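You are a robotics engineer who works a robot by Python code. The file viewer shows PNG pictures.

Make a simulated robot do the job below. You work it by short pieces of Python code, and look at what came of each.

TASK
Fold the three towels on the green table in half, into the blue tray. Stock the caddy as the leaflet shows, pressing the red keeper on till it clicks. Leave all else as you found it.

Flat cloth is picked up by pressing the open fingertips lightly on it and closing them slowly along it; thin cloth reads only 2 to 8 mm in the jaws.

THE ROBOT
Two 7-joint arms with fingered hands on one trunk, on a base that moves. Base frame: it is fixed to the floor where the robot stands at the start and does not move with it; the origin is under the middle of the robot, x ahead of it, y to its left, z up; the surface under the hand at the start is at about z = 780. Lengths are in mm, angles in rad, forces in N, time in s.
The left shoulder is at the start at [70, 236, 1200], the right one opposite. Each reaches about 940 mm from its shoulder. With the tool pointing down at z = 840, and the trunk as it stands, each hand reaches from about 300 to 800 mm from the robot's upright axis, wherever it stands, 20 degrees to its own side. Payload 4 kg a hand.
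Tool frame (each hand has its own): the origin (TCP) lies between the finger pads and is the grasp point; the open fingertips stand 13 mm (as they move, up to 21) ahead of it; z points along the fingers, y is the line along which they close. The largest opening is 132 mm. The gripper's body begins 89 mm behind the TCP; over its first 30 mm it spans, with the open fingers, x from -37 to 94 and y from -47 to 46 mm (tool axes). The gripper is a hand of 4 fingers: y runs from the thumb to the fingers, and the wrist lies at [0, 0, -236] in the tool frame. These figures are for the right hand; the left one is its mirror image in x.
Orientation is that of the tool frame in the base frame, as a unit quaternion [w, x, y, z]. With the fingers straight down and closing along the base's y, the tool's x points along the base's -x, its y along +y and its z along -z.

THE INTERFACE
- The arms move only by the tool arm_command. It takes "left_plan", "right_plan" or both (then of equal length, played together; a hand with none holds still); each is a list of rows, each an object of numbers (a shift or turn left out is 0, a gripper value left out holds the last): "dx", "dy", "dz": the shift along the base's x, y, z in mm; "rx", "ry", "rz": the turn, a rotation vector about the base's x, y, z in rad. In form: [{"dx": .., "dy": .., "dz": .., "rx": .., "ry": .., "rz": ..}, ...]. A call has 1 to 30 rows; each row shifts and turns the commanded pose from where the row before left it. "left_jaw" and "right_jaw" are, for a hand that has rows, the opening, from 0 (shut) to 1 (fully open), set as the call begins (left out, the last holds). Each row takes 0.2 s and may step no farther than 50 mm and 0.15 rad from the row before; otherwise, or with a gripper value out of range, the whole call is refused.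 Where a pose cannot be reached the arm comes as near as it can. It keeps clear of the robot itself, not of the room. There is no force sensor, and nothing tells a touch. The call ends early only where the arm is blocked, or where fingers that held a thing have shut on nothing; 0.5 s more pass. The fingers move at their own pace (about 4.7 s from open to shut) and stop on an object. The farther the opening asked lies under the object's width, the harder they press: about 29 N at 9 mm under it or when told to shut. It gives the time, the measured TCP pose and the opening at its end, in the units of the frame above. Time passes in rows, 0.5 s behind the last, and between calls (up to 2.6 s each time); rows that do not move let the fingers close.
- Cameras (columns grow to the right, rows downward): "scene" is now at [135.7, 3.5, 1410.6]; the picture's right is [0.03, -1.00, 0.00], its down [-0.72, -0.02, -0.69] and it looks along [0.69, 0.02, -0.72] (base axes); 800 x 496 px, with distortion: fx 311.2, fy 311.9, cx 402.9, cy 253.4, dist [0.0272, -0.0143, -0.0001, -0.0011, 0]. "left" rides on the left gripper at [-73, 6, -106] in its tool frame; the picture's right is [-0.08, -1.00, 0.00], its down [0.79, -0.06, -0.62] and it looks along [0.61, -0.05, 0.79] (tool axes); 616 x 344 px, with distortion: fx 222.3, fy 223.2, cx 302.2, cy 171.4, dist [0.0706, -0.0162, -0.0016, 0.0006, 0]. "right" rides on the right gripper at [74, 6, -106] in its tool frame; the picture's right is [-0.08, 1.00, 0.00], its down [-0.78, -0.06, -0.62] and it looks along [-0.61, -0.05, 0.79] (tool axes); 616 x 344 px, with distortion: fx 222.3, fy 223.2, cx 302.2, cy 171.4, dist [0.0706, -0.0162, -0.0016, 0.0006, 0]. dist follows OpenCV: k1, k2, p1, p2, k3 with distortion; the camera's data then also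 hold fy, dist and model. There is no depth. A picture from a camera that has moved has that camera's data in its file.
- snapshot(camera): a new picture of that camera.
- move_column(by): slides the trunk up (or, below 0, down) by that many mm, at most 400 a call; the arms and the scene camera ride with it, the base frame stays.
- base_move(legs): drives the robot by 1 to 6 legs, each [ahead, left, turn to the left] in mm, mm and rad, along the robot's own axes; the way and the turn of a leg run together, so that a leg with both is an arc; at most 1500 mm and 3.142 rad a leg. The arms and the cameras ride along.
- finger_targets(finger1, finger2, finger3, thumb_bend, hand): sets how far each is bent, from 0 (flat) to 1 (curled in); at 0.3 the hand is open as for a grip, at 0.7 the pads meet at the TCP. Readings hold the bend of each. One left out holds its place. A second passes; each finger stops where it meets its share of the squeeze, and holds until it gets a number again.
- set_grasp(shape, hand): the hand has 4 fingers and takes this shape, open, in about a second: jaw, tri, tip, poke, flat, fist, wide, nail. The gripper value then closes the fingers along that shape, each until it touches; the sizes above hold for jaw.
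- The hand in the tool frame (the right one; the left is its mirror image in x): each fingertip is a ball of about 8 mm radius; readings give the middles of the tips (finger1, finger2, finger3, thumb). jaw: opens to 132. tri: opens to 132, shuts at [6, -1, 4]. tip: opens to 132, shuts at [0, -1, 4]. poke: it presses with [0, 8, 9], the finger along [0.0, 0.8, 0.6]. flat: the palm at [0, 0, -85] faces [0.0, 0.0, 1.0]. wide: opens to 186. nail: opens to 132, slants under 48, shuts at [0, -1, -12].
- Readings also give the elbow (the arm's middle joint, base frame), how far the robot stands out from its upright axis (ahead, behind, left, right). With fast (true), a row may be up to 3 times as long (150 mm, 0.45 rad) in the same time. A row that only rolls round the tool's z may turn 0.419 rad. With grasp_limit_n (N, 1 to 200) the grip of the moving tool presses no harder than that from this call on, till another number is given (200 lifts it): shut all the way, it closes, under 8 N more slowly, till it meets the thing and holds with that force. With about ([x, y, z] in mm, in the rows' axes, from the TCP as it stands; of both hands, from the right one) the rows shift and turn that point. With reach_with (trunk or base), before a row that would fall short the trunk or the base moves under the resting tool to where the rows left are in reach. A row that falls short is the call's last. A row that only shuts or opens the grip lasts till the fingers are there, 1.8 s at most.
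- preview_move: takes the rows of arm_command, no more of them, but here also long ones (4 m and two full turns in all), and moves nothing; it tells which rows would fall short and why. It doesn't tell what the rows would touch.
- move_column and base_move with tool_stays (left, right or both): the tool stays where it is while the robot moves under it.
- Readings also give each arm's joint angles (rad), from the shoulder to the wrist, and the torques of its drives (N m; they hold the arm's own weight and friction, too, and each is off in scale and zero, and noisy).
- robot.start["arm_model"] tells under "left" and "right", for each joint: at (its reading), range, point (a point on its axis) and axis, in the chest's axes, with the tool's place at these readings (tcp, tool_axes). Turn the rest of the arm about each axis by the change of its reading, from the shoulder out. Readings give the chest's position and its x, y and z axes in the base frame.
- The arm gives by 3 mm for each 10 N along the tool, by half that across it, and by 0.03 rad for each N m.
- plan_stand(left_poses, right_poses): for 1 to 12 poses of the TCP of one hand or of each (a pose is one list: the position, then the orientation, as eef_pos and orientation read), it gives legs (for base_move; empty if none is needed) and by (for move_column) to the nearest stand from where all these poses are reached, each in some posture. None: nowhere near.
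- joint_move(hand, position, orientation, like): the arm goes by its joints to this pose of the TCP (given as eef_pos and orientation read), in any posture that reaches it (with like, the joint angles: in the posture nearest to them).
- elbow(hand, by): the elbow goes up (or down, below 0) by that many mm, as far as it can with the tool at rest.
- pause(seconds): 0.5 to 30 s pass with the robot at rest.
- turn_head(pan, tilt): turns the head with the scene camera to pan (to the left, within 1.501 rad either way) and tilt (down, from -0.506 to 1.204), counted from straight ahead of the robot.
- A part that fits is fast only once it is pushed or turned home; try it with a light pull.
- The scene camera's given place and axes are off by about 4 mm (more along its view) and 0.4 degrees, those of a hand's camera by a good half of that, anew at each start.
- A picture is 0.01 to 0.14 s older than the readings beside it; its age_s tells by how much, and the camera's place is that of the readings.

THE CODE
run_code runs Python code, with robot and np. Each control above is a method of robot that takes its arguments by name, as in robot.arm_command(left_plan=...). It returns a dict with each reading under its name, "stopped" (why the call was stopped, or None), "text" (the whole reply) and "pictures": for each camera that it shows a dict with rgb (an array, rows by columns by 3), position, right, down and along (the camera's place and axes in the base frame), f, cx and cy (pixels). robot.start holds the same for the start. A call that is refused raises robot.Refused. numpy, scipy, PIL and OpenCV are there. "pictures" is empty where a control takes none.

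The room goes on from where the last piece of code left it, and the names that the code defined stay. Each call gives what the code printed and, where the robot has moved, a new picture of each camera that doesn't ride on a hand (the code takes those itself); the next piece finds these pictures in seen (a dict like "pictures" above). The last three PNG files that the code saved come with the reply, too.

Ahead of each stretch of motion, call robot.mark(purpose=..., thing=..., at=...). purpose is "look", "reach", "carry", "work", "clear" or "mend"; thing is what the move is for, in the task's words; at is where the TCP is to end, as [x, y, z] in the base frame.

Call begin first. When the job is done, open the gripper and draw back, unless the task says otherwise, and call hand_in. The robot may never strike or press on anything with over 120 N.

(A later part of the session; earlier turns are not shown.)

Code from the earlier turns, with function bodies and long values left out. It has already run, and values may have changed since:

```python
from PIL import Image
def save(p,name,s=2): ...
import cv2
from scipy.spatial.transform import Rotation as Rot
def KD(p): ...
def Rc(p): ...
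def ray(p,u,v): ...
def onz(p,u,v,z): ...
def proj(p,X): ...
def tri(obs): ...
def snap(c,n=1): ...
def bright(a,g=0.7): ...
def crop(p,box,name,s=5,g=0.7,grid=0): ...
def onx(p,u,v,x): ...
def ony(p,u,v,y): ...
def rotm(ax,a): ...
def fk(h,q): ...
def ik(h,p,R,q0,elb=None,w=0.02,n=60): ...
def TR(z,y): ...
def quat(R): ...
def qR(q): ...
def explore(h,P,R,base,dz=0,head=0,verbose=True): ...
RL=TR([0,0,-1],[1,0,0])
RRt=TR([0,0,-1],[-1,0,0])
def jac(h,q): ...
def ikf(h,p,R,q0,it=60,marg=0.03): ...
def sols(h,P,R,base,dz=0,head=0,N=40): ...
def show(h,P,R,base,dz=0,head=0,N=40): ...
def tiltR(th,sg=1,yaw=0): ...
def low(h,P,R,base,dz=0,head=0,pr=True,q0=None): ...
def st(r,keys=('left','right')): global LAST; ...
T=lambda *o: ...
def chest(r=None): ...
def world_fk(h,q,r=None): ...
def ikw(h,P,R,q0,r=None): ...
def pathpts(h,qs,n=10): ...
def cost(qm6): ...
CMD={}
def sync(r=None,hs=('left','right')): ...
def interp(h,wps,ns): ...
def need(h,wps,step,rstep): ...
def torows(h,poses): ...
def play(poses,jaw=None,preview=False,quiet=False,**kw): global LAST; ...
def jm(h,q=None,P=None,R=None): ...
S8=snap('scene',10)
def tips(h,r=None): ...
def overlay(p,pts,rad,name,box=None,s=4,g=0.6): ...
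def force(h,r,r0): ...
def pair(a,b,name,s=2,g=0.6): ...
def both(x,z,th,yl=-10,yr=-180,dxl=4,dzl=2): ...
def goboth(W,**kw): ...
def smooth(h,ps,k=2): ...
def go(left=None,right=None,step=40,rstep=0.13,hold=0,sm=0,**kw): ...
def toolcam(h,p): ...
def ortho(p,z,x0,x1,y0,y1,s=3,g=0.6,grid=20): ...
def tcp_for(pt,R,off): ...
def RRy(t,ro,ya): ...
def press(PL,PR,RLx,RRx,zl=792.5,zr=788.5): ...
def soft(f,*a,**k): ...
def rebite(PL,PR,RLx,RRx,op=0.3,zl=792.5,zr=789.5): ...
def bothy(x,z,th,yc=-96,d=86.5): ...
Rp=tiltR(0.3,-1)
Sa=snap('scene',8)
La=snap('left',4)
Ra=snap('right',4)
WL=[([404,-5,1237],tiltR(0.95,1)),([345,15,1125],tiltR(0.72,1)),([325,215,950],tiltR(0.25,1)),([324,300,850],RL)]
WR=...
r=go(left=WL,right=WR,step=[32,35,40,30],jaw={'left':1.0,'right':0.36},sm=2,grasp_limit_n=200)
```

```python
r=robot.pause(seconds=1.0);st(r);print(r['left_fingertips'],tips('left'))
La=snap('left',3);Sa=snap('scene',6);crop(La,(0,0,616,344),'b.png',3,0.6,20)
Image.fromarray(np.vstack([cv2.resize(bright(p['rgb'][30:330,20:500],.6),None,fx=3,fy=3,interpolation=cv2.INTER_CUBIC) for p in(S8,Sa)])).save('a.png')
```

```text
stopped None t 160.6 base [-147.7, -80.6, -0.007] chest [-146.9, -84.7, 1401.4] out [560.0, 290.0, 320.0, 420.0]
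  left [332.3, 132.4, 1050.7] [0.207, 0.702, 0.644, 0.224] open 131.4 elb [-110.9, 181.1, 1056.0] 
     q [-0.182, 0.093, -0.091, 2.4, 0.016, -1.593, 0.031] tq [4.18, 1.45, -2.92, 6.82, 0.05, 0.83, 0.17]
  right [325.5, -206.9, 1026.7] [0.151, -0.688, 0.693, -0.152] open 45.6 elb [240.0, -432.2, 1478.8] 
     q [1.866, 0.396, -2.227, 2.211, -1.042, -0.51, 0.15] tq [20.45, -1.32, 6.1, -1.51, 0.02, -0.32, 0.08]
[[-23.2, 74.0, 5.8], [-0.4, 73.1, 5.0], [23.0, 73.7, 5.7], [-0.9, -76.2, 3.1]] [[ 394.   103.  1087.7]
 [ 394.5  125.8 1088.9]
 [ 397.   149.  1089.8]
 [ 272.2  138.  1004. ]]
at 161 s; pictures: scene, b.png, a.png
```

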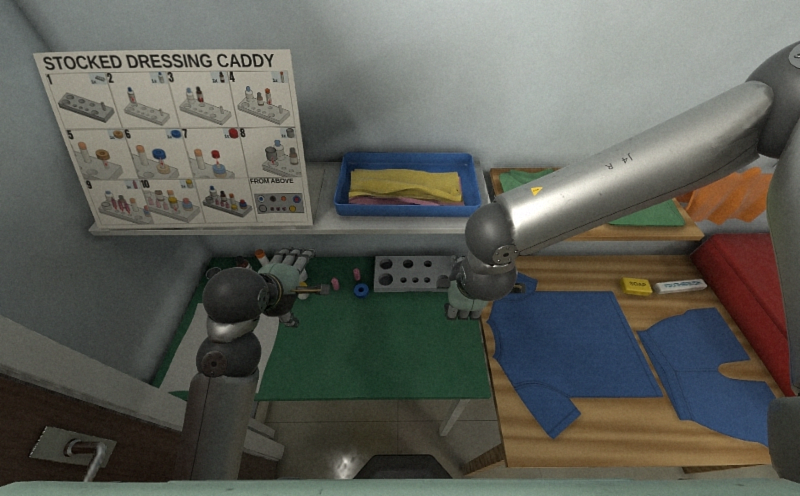

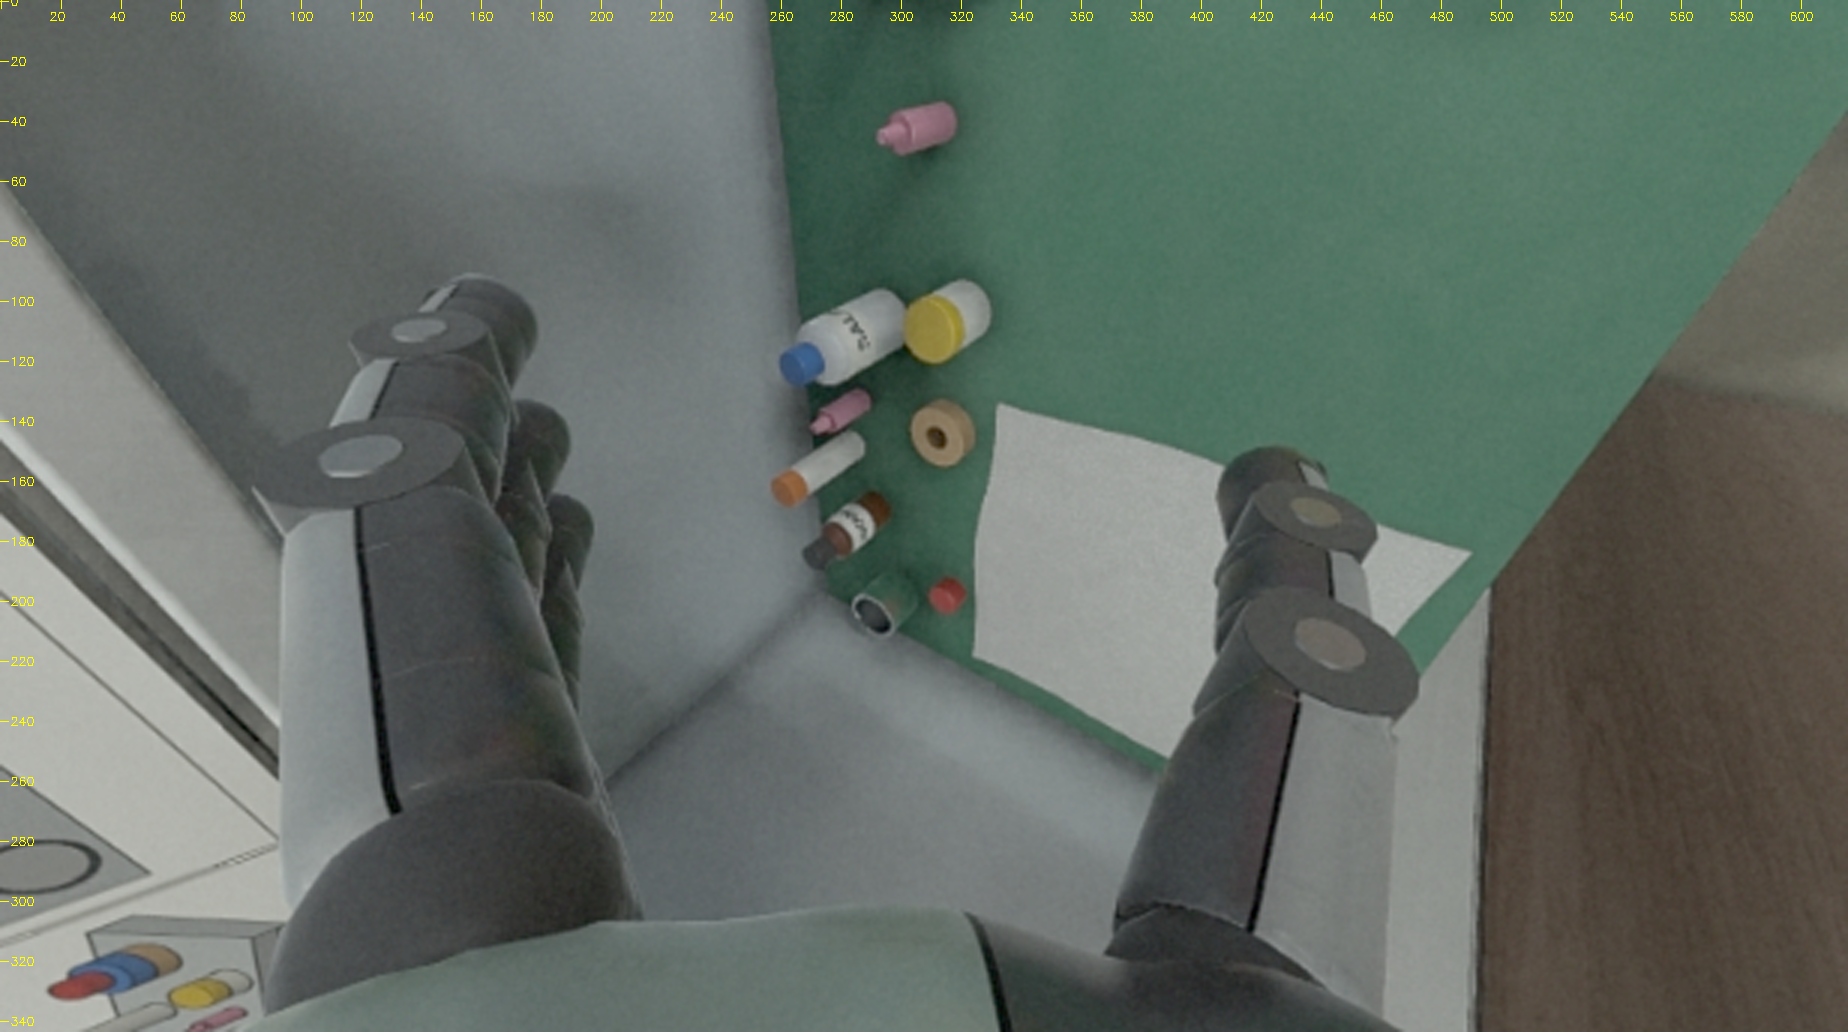

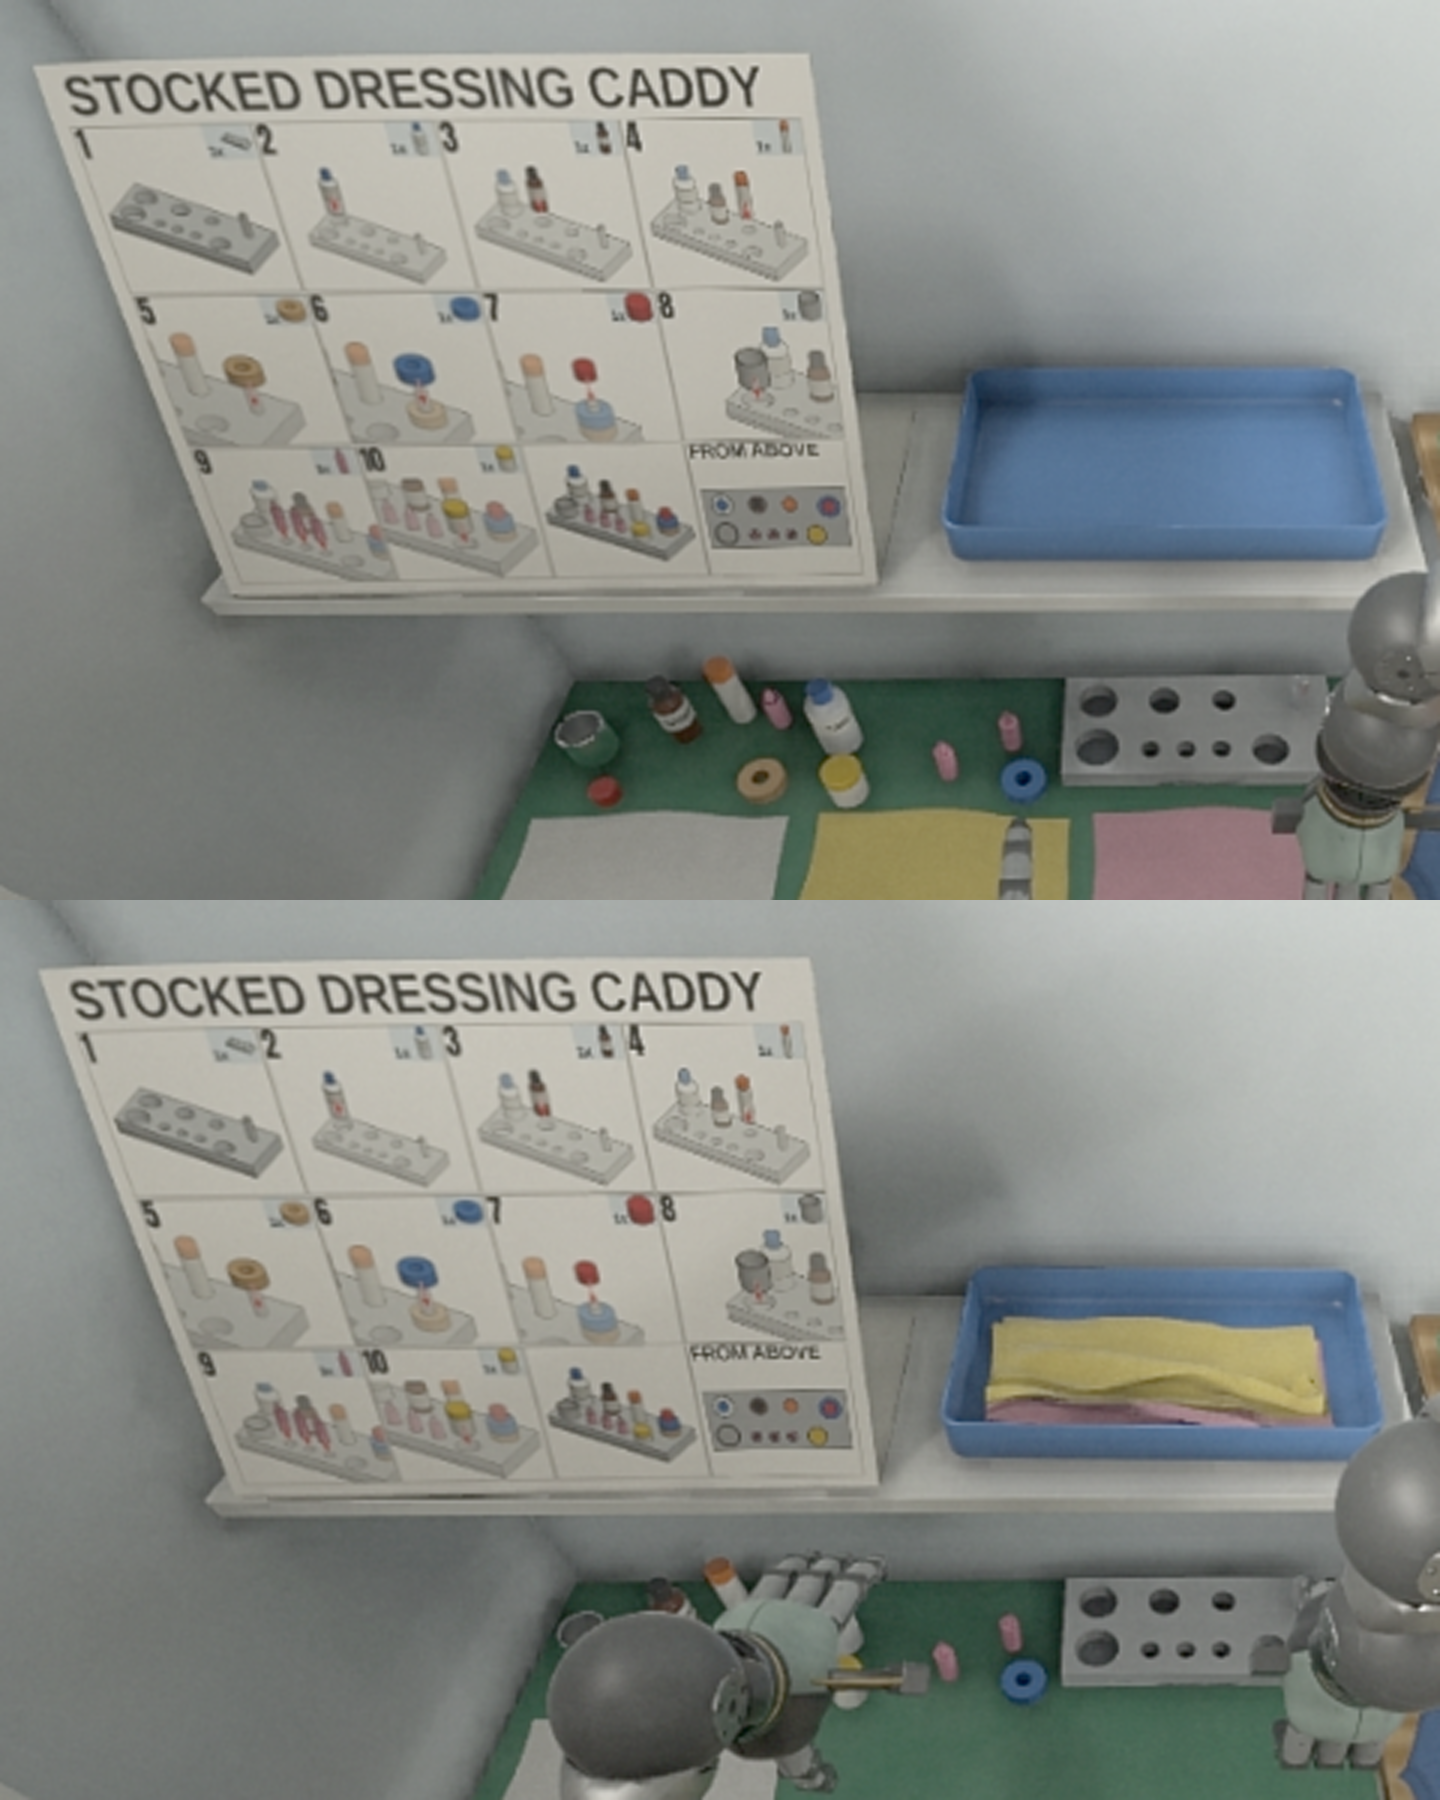

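```python
def handpts(h,op):
    s=1 if h=='right' else -1
    f=np.interp(op,[0,59,132],[0,1,2]);I=lambda a:np.array([np.interp(f,[0,1,2],[x[k] for x in a]) for k in(0,1)])
    tip=I([(8,5),(37,5.5),(74,5)]);dip=I([(28,-15),(50,-15),(67,-21)]);pip=I([(41,-44),(55,-49),(56,-51)]);mcp=np.array([30,-90.])
    ttip=I([(-10,4),(-39,4.5),(-76,4)]);tdip=I([(-18,-15),(-45,-16),(-67,-16)]);tpip=I([(-38,-42),(-58,-49),(-53,-47)]);tm=np.array([-30,-88.])
    out=[]
    for xs,ch,r in(((-23,0,23),[tip,dip,pip,mcp],[8,9.5,11,13]),((0,),[ttip,tdip,tpip,tm],[8.5,10,11.5,14])):
        for x in xs:
            for k in range(3):
                for t in(0,.33,.66): p=ch[k]*(1-t)+ch[k+1]*t;out.append([x,p[0],p[1],r[k]*(1-t)+r[k+1]*t])
    for x in(-18,18):
        for y in(-25,25):
            for z in(-105,-130):out.append([x,y,z,24])
    out+=[[s*80,6,-112,18],[s*55,4,-125,14],[-s*48,0,-135,16],[0,0,-165,36],[0,0,-200,36],[0,0,-236,42]]
    return np.array(out,float)
BOX=dict(shelf=([406,-278,1120],[640,560,1144]),leaflet=([412,90,1140],[640,530,1500]),back=([627,-2000,0],[900,2000,2500]),leftwall=([170,553,0],[900,900,2500]),post=([120,432,0],[174,900,2500]),door=([-700,460,0],[125,900,2500]),handle=([-90,395,1000],[55,470,1035]),shelf2=([380,-900,1060],[640,-310,1130]))
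CYL={}
def dbox(P,b): 
    d=np.maximum(np.maximum(np.array(b[0])-P,P-np.array(b[1])),0);return np.linalg.norm(d,axis=1)
def dcyl(P,c):
    x,y,r,z0,z1=c;a=np.hypot(P[:,0]-x,P[:,1]-y)-r;b=np.maximum(z0-P[:,2],P[:,2]-z1)
    return np.where((a<0)&(b<0),np.maximum(a,b),np.hypot(np.maximum(a,0),np.maximum(b,0)))
def clear(h,poses,ops,skip=(),thr=25,hp=None,table=False):
    res={}
    for op in ops:
        H=handpts(h,op) if hp is None else hp
        for i,(P,R) in enumerate(poses):
            W=P+H[:,:3]@R.T
            ds={n:dbox(W,b)-H[:,3] for n,b in BOX.items()};ds.update({n:dcyl(W,c)-H[:,3] for n,c in CYL.items()})
            if table: ds['table']=W[:,2]-781-H[:,3]
            for n,d in ds.items():
                if n in skip:continue
                k=d.argmin()
                if d[k]<res.get(n,(thr,))[0]:res[n]=(round(float(d[k]),1),i,H[k,:3].round().tolist())
    return res
_play=play
def play(poses,jaw=None,preview=False,skip=(),minc=6,**kw):
    for h,ps in poses.items():
        j=jaw.get(h) if isinstance(jaw,dict) else jaw
        ops=[LAST[h+'_opening']]+([] if j is None else[j*132])
        a=[CMD[h]]+list(ps);dense=[]
        for (p0,R0),(p1,R1) in zip(a[:-1],a[1:]):
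            rv=Rot.from_matrix(R1@R0.T).as_rotvec()
            for t in(1/3,2/3,1):dense.append((p0+(p1-p0)*t,Rot.from_rotvec(rv*t).as_matrix()@R0))
        c=clear(h,dense,ops,skip,thr=15)
        if c:print('  clearance',h,c)
        if c and min(v[0] for v in c.values())<minc and not preview: raise ValueError('too close')
    return _play(poses,jaw=jaw,preview=preview,**kw)
sync()
robot.mark(purpose='reach',thing='grey towel',at=[324,300,850])
r=go(left=[([322,225,950],tiltR(0.25,1)),([324,300,850],RL)],right=[([317,-215,960],tiltR(0.22,-1)),([313,-220,890],RRt)],step=[30,28],sm=2)
La=snap('left',6);Sa=snap('scene',6)
Image.fromarray(np.hstack([ortho(La,782,160,620,220,560,2.5),ortho(Sa,781,160,620,220,560,2.5)])).save('a.png');crop(La,(0,0,616,344),'b.png',3,0.6,20)
```

```text
stopped None t 163.7 base [-147.7, -80.7, -0.007] chest [-145.8, -84.1, 1399.6] out [560.0, 290.0, 440.0, 440.0]
  left [324.4, 298.1, 848.8] [0.0, 0.708, 0.707, -0.002] open 131.4 elb [-16.0, 176.1, 1058.0] 
     q [0.098, 0.042, 0.34, 1.632, 0.058, -1.738, -0.396] tq [8.67, 3.87, -3.3, 7.87, -0.03, 0.12, 0.1]
  right [315.1, -220.9, 889.4] [0.0, -0.707, 0.708, -0.001] open 45.6 elb [244.1, -441.9, 1367.2] 
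     q [1.524, 0.428, -2.164, 1.733, -0.969, -0.141, -0.297] tq [22.78, -1.67, 6.04, -0.41, 0.05, 0.01, 0.09]
   err left [ 0.4 -1.9 -1.2] [-0.003, 0.003, -0.001]
   err right [ 2.1 -0.9 -0.6] [-0.001, -0.001, -0.001]
at 164 s; pictures: scene, a.png, b.png
```

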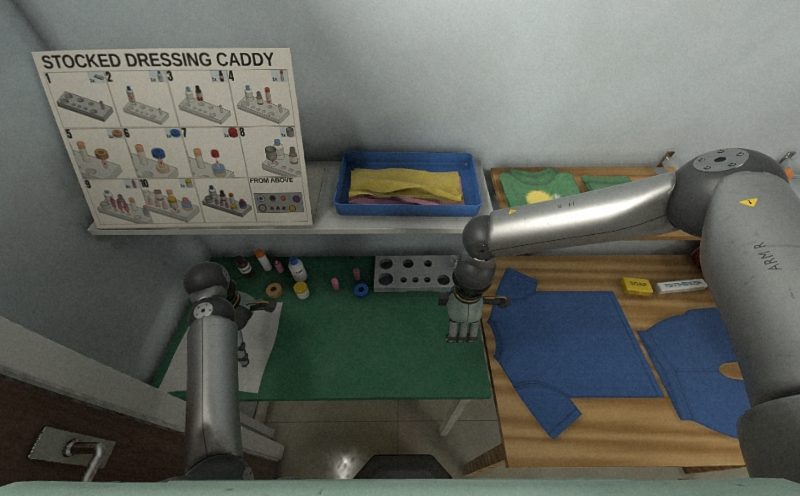

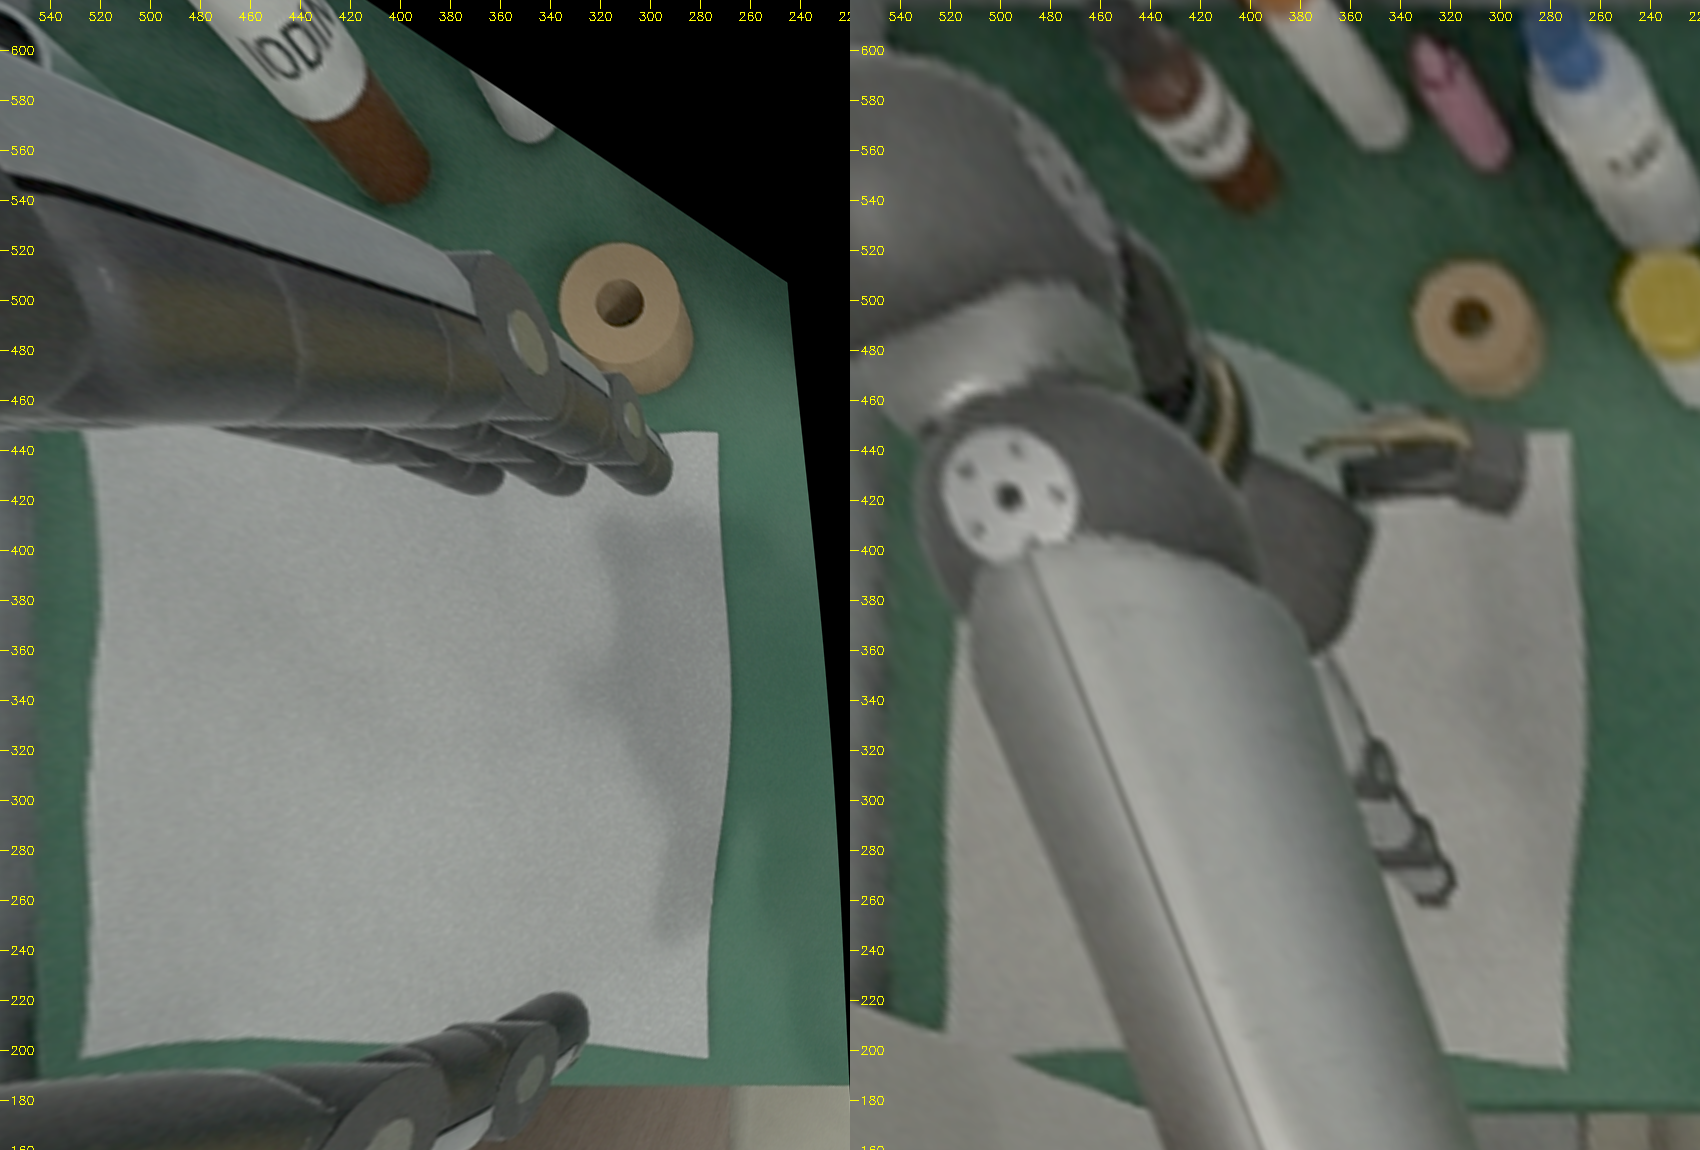

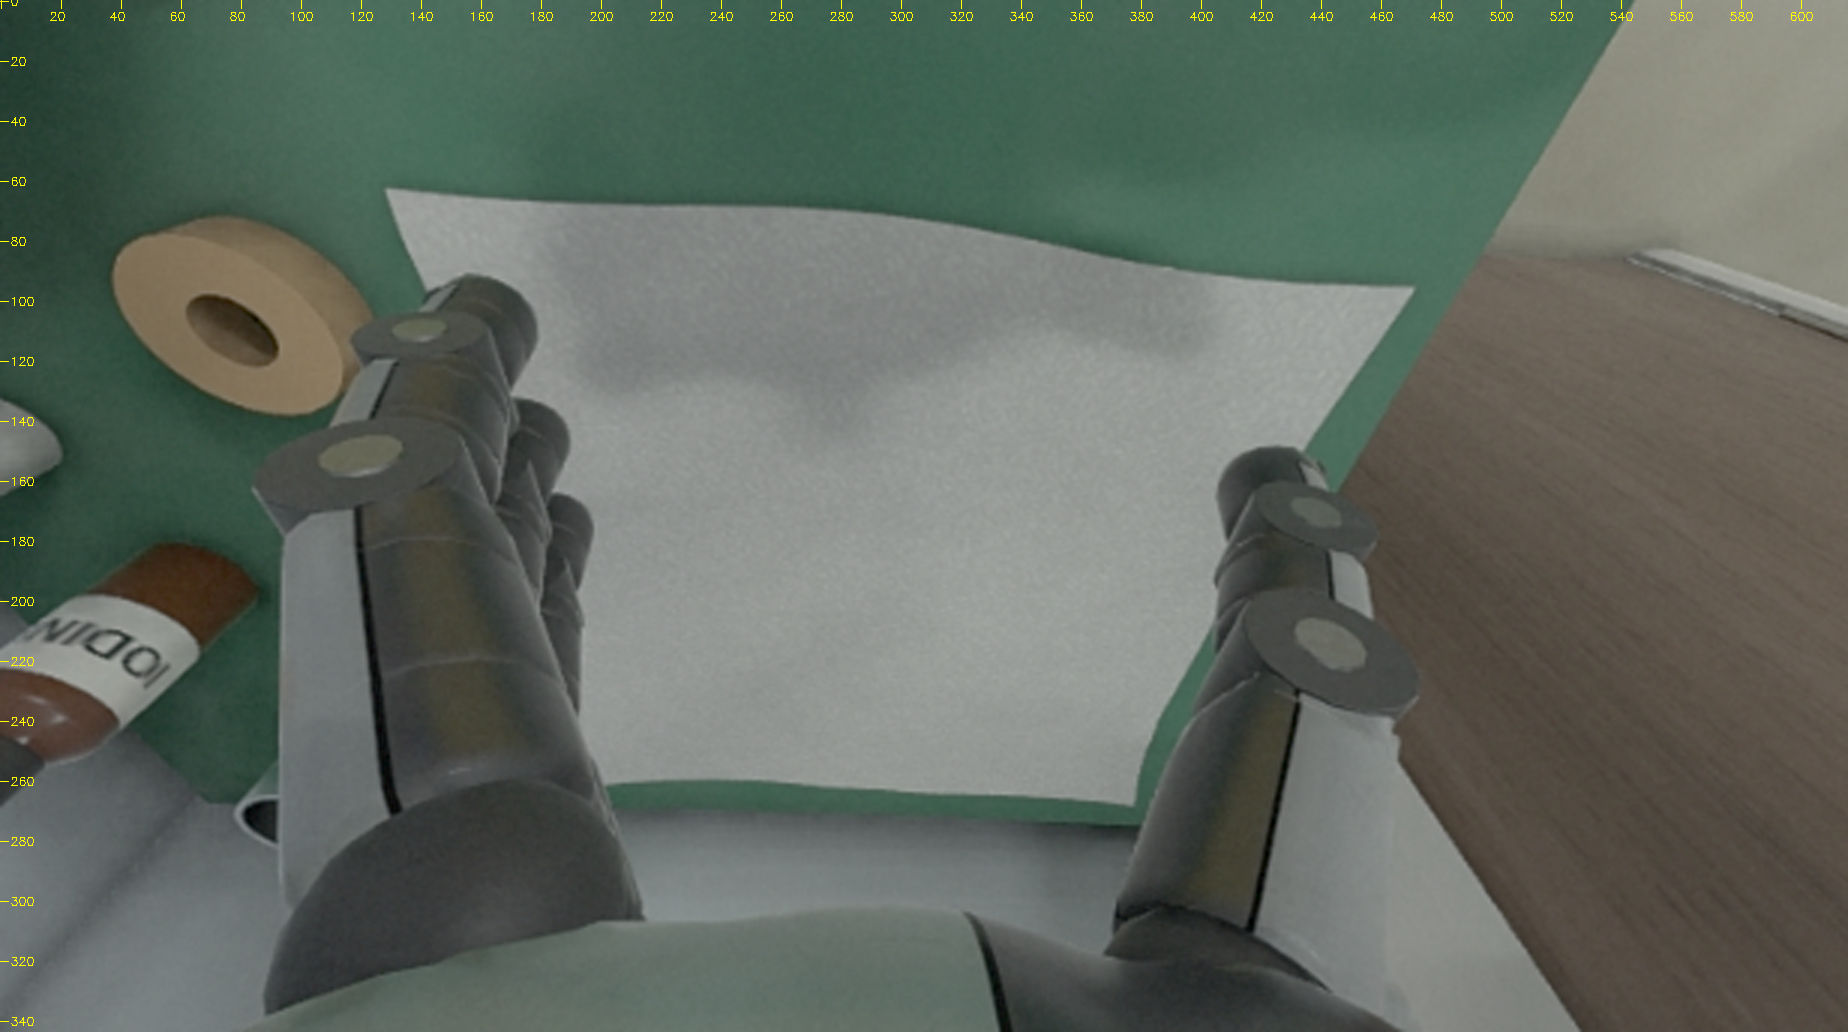

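```python
r=go(left=[([323,303,802],RL)],step=14,quiet=True);r0=r
r=go(left=[([323,303,793.5],RL)],step=3,quiet=True);print(force('left',r,r0),np.array(r['left_eef_pos'])-CMD['left'][0])
if force('left',r,r0)[2]<3:
    r=go(left=[([323,303,791.5],RL)],quiet=True);print(force('left',r,r0),np.array(r['left_eef_pos'])-CMD['left'][0])
zc=CMD['left'][0][2]
robot.mark(purpose='carry',thing='grey towel',at=[320,200,793])
r=go(left=[([321,283,zc],RL),([319,200,zc],RL)],step=[7,14],quiet=True);print(force('left',r,r0),np.array(r['left_eef_pos'])-CMD['left'][0])
La=snap('left',2);crop(La,(0,0,616,344),'b.png',2,0.6)
```

```text
[-1.9 -0.5  5.8] [ 1.1 -1.2  2.2]
[3.1 7.1 2.9] [1.7 0.2 1.6]
at 168 s; pictures: scene, b.png
```

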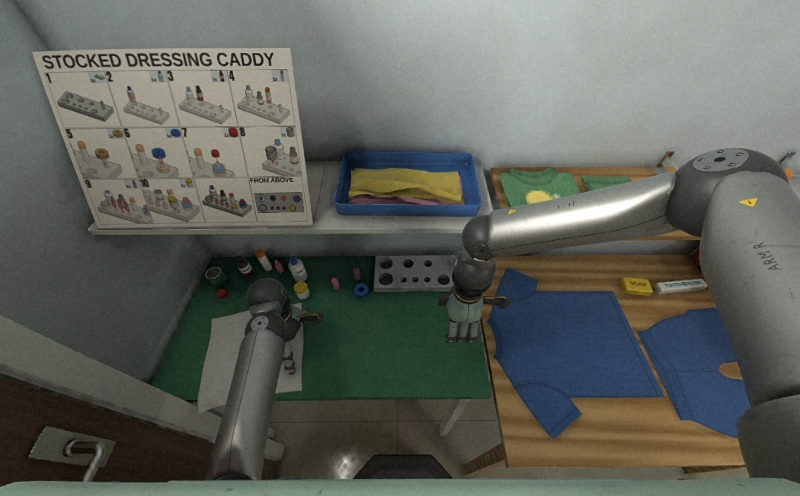

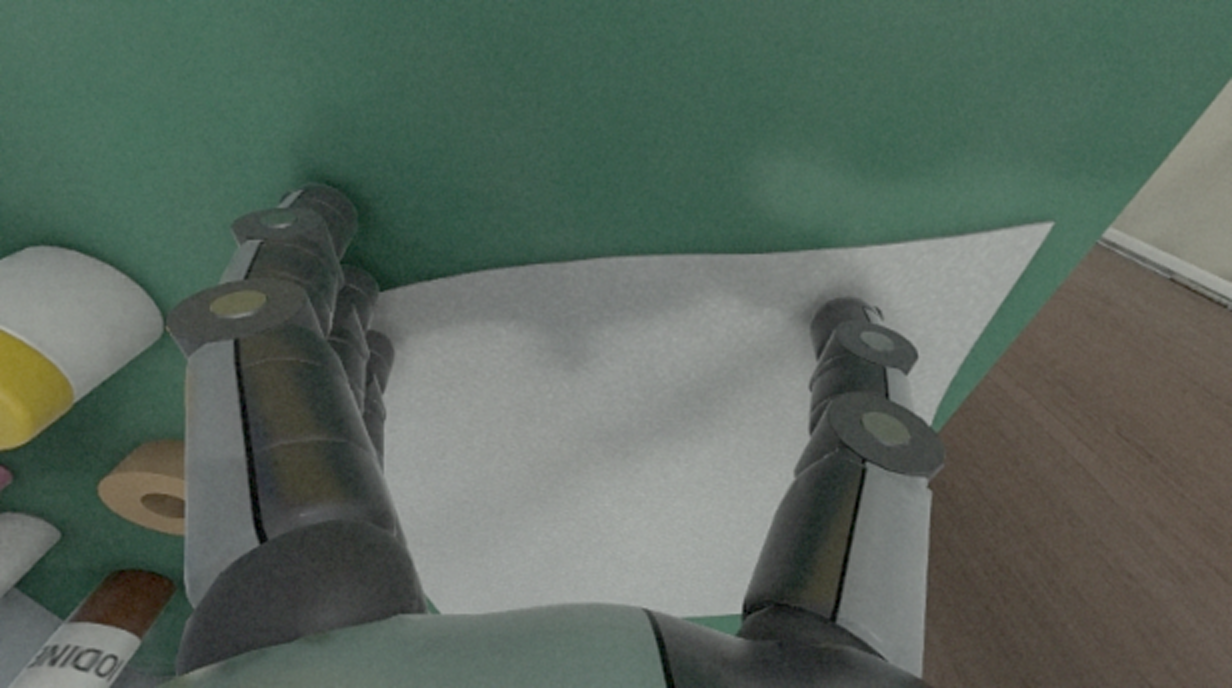

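```python
Sa=snap('scene',6)
Image.fromarray(np.hstack([ortho(La,782,120,520,140,500,2.5),ortho(Sa,781,120,520,140,500,2.5)])).save('a.png');print(tips('left'))
```

```text
[[394.1 176.8 790.1]
 [394.6 200.6 791.4]
 [394.9 222.5 790.5]
 [245.8 200.3 790.7]]
at 168 s; pictures: a.png
```

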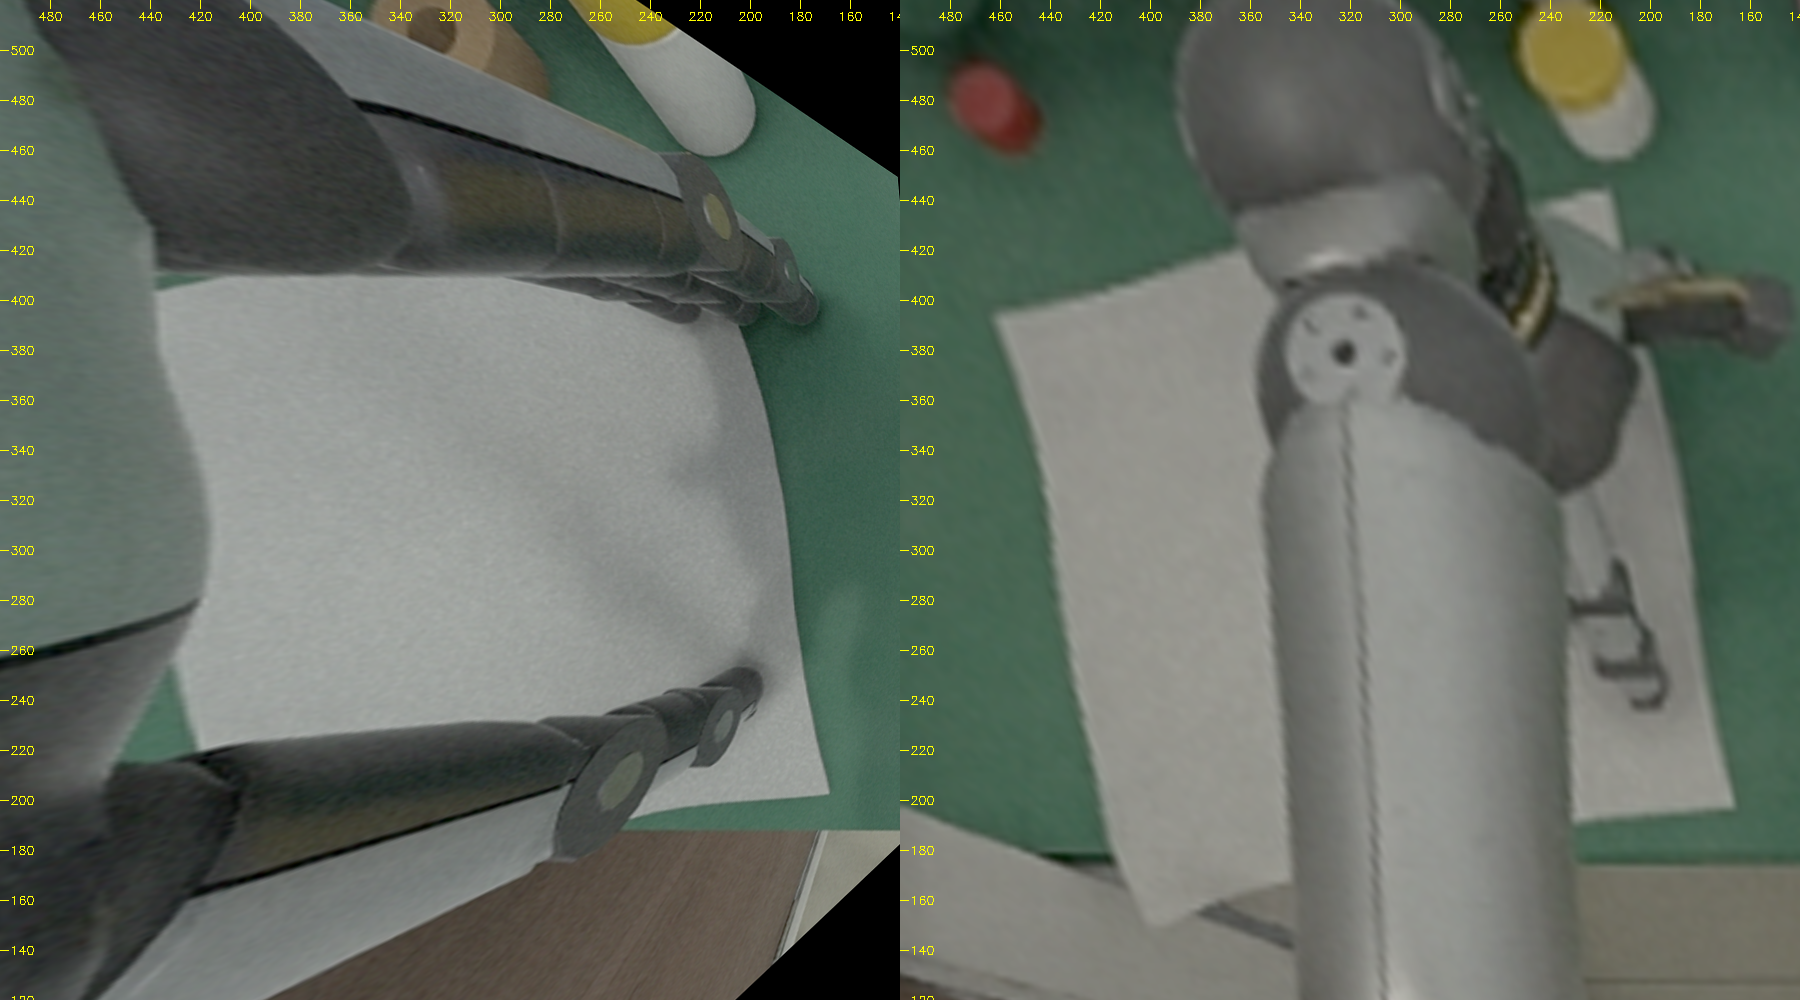

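```python
robot.mark(purpose='mend',thing='grey towel',at=[319,219,792])
th=np.array([0,-76,4.]);pt=CMD['left'][0]+CMD['left'][1]@th
Ra1=tiltR(0.04,1,0.02);Ra2=tiltR(0.04,1,0.25);Ra3=tiltR(-0.014,1,0.25)
r=go(left=[(tcp_for(pt,Ra1,th),Ra1),(tcp_for(pt,Ra2,th),Ra2),(tcp_for(pt+[0,0,-0.7],Ra3,th),Ra3)],step=6,rstep=0.08,quiet=True)
print(force('left',r,r0),np.array(r['left_eef_pos'])-CMD['left'][0],CMD['left'][0],tips('left'))
zc=CMD['left'][0][2]
robot.mark(purpose='carry',thing='grey towel',at=[320,100,792])
r=go(left=[([319,195,zc],tiltR(-0.014,1,0.2)),([320,100,zc],tiltR(-0.014,1,0.04))],step=[8,13],quiet=True);print(force('left',r,r0),np.array(r['left_eef_pos'])-CMD['left'][0])
La=snap('left',2);Sa=snap('scene',4)
Image.fromarray(np.hstack([ortho(La,782,120,520,40,400,2.5),ortho(Sa,781,120,520,40,400,2.5)])).save('a.png')
```

```text
[1.4 2.8 7.2] [ 1.8 -2.1  3.8] [316.7 218.8 791.7] [[395.4 212.  790.2]
 [390.  235.2 791.5]
 [385.  256.5 790.6]
 [245.9 198.4 791.4]]
[ 1.6 12.2 10.3] [3.1 0.7 3.1]
at 172 s; pictures: scene, a.png
```

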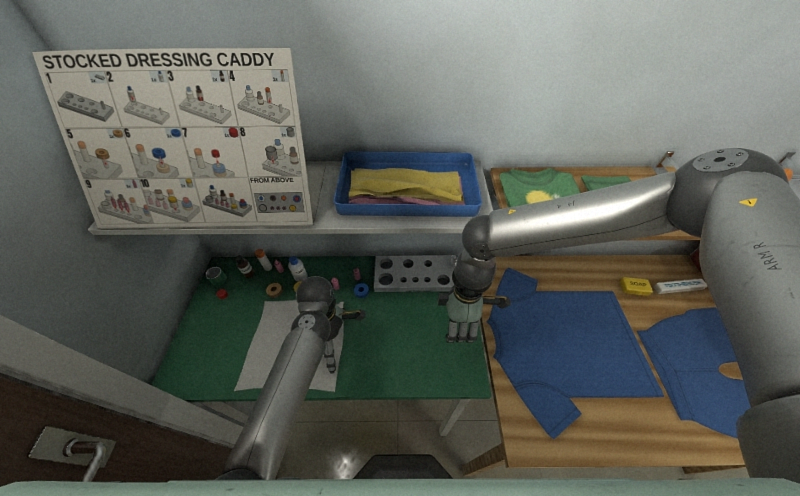

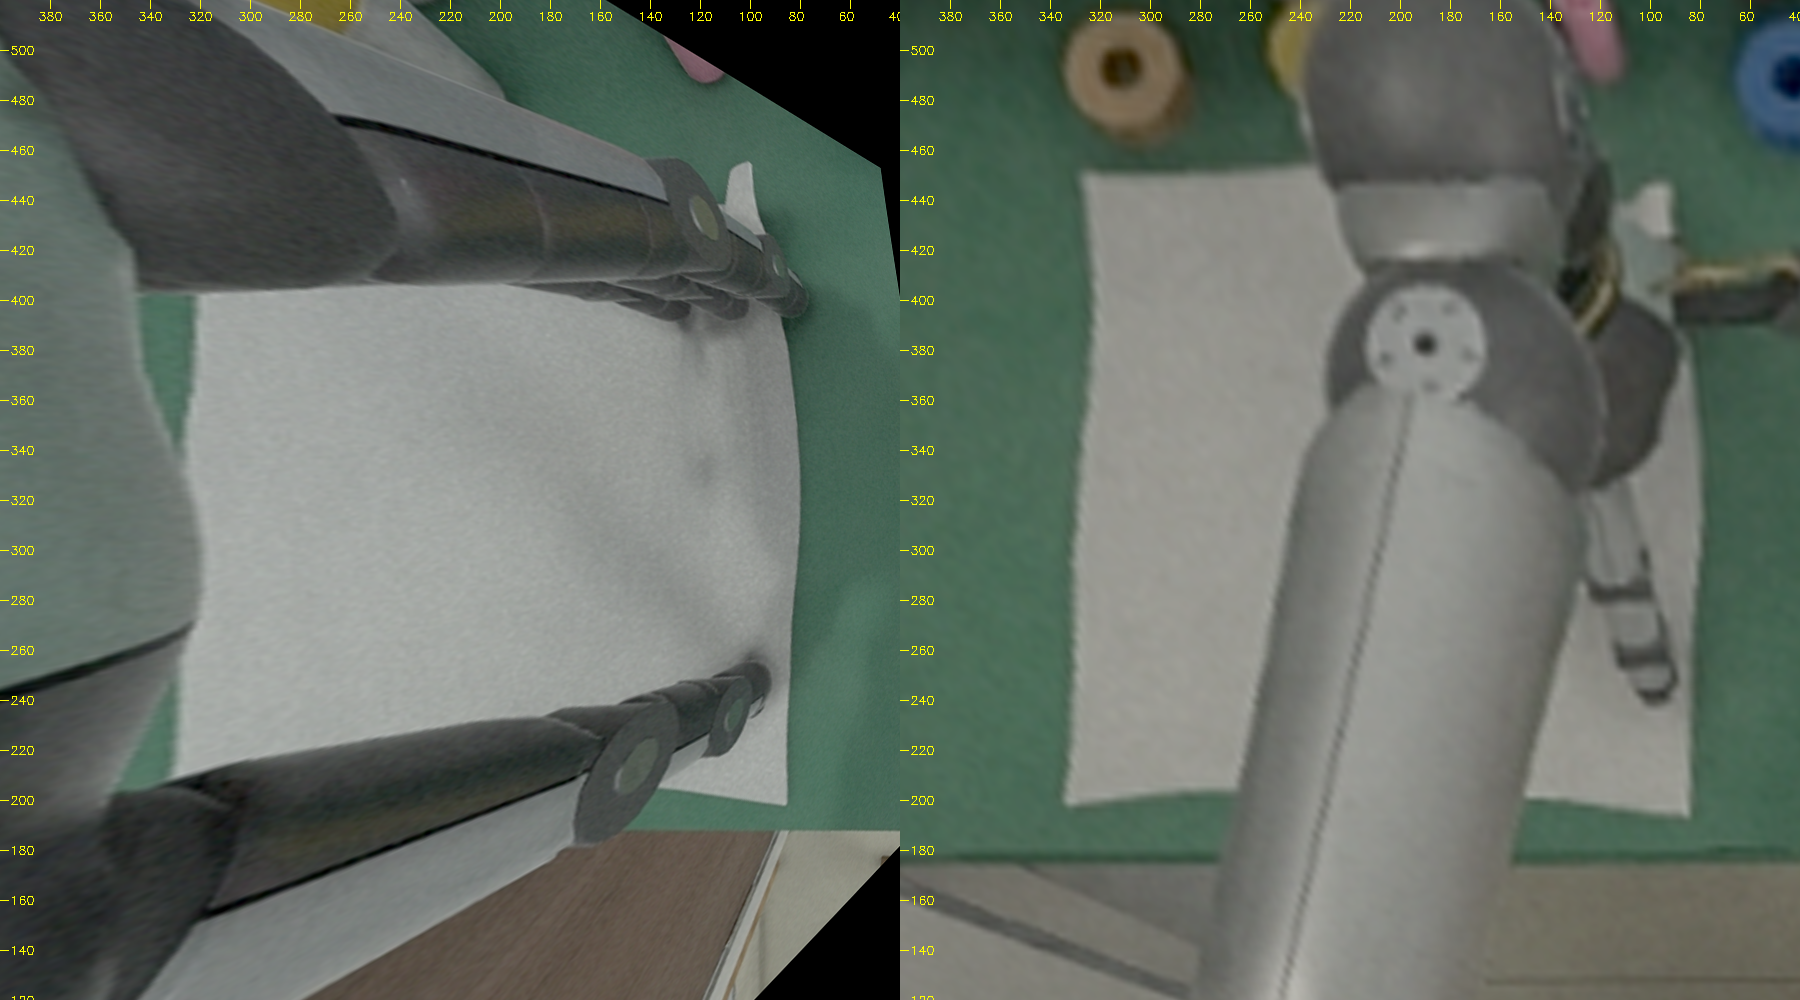

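```python
robot.mark(purpose='carry',thing='grey towel',at=[315,-25,792])
r=go(left=[([316,70,zc+0.5],tiltR(-0.014,1,0.04)),([315,-25,zc+0.5],tiltR(-0.014,1,0.04))],step=[9,14],quiet=True)
robot.mark(purpose='reach',thing='grey towel',at=[325,165,856])
r=go(left=[([315,-25,812],tiltR(0,1,0.03)),([320,20,845],RL),([325,165,856],RL)],right=[([313,-219,889],RRt),([313,-185,880],RRt),([310,-5,852],RRt)],step=[8,22,30],sm=1,jaw={'left':0.36})
La=snap('left',6);Ra=snap('right',6)
Image.fromarray(np.hstack([ortho(La,782,160,480,-80,240,3),ortho(Ra,778,160,480,-80,240,3)])).save('a.png')
```

```text
stopped None t 178.4 base [-147.7, -80.7, -0.007] chest [-145.6, -83.5, 1399.7] out [540.0, 290.0, 300.0, 300.0]
  left [326.6, 163.0, 854.3] [0.001, 0.708, 0.706, -0.002] open 47.6 elb [-32.9, 161.9, 1053.9] 
     q [0.042, 0.037, -0.037, 1.723, 0.211, -1.766, -0.171] tq [9.06, 1.2, -3.19, 7.61, -0.01, 0.06, 0.1]
  right [311.9, -5.1, 851.9] [0.0, -0.707, 0.708, -0.001] open 45.6 elb [246.0, -241.8, 1308.1] 
     q [1.344, -0.152, -2.079, 1.206, -1.054, -0.056, -0.169] tq [23.5, -3.78, 6.09, -1.22, 0.17, -0.1, 0.2]
   err left [ 1.6 -2.  -1.7] [-0.004, 0.001, -0.003]
   err right [ 1.9 -0.1 -0.1] [-0.001, -0.001, -0.001]
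at 178 s; pictures: scene, a.png
```

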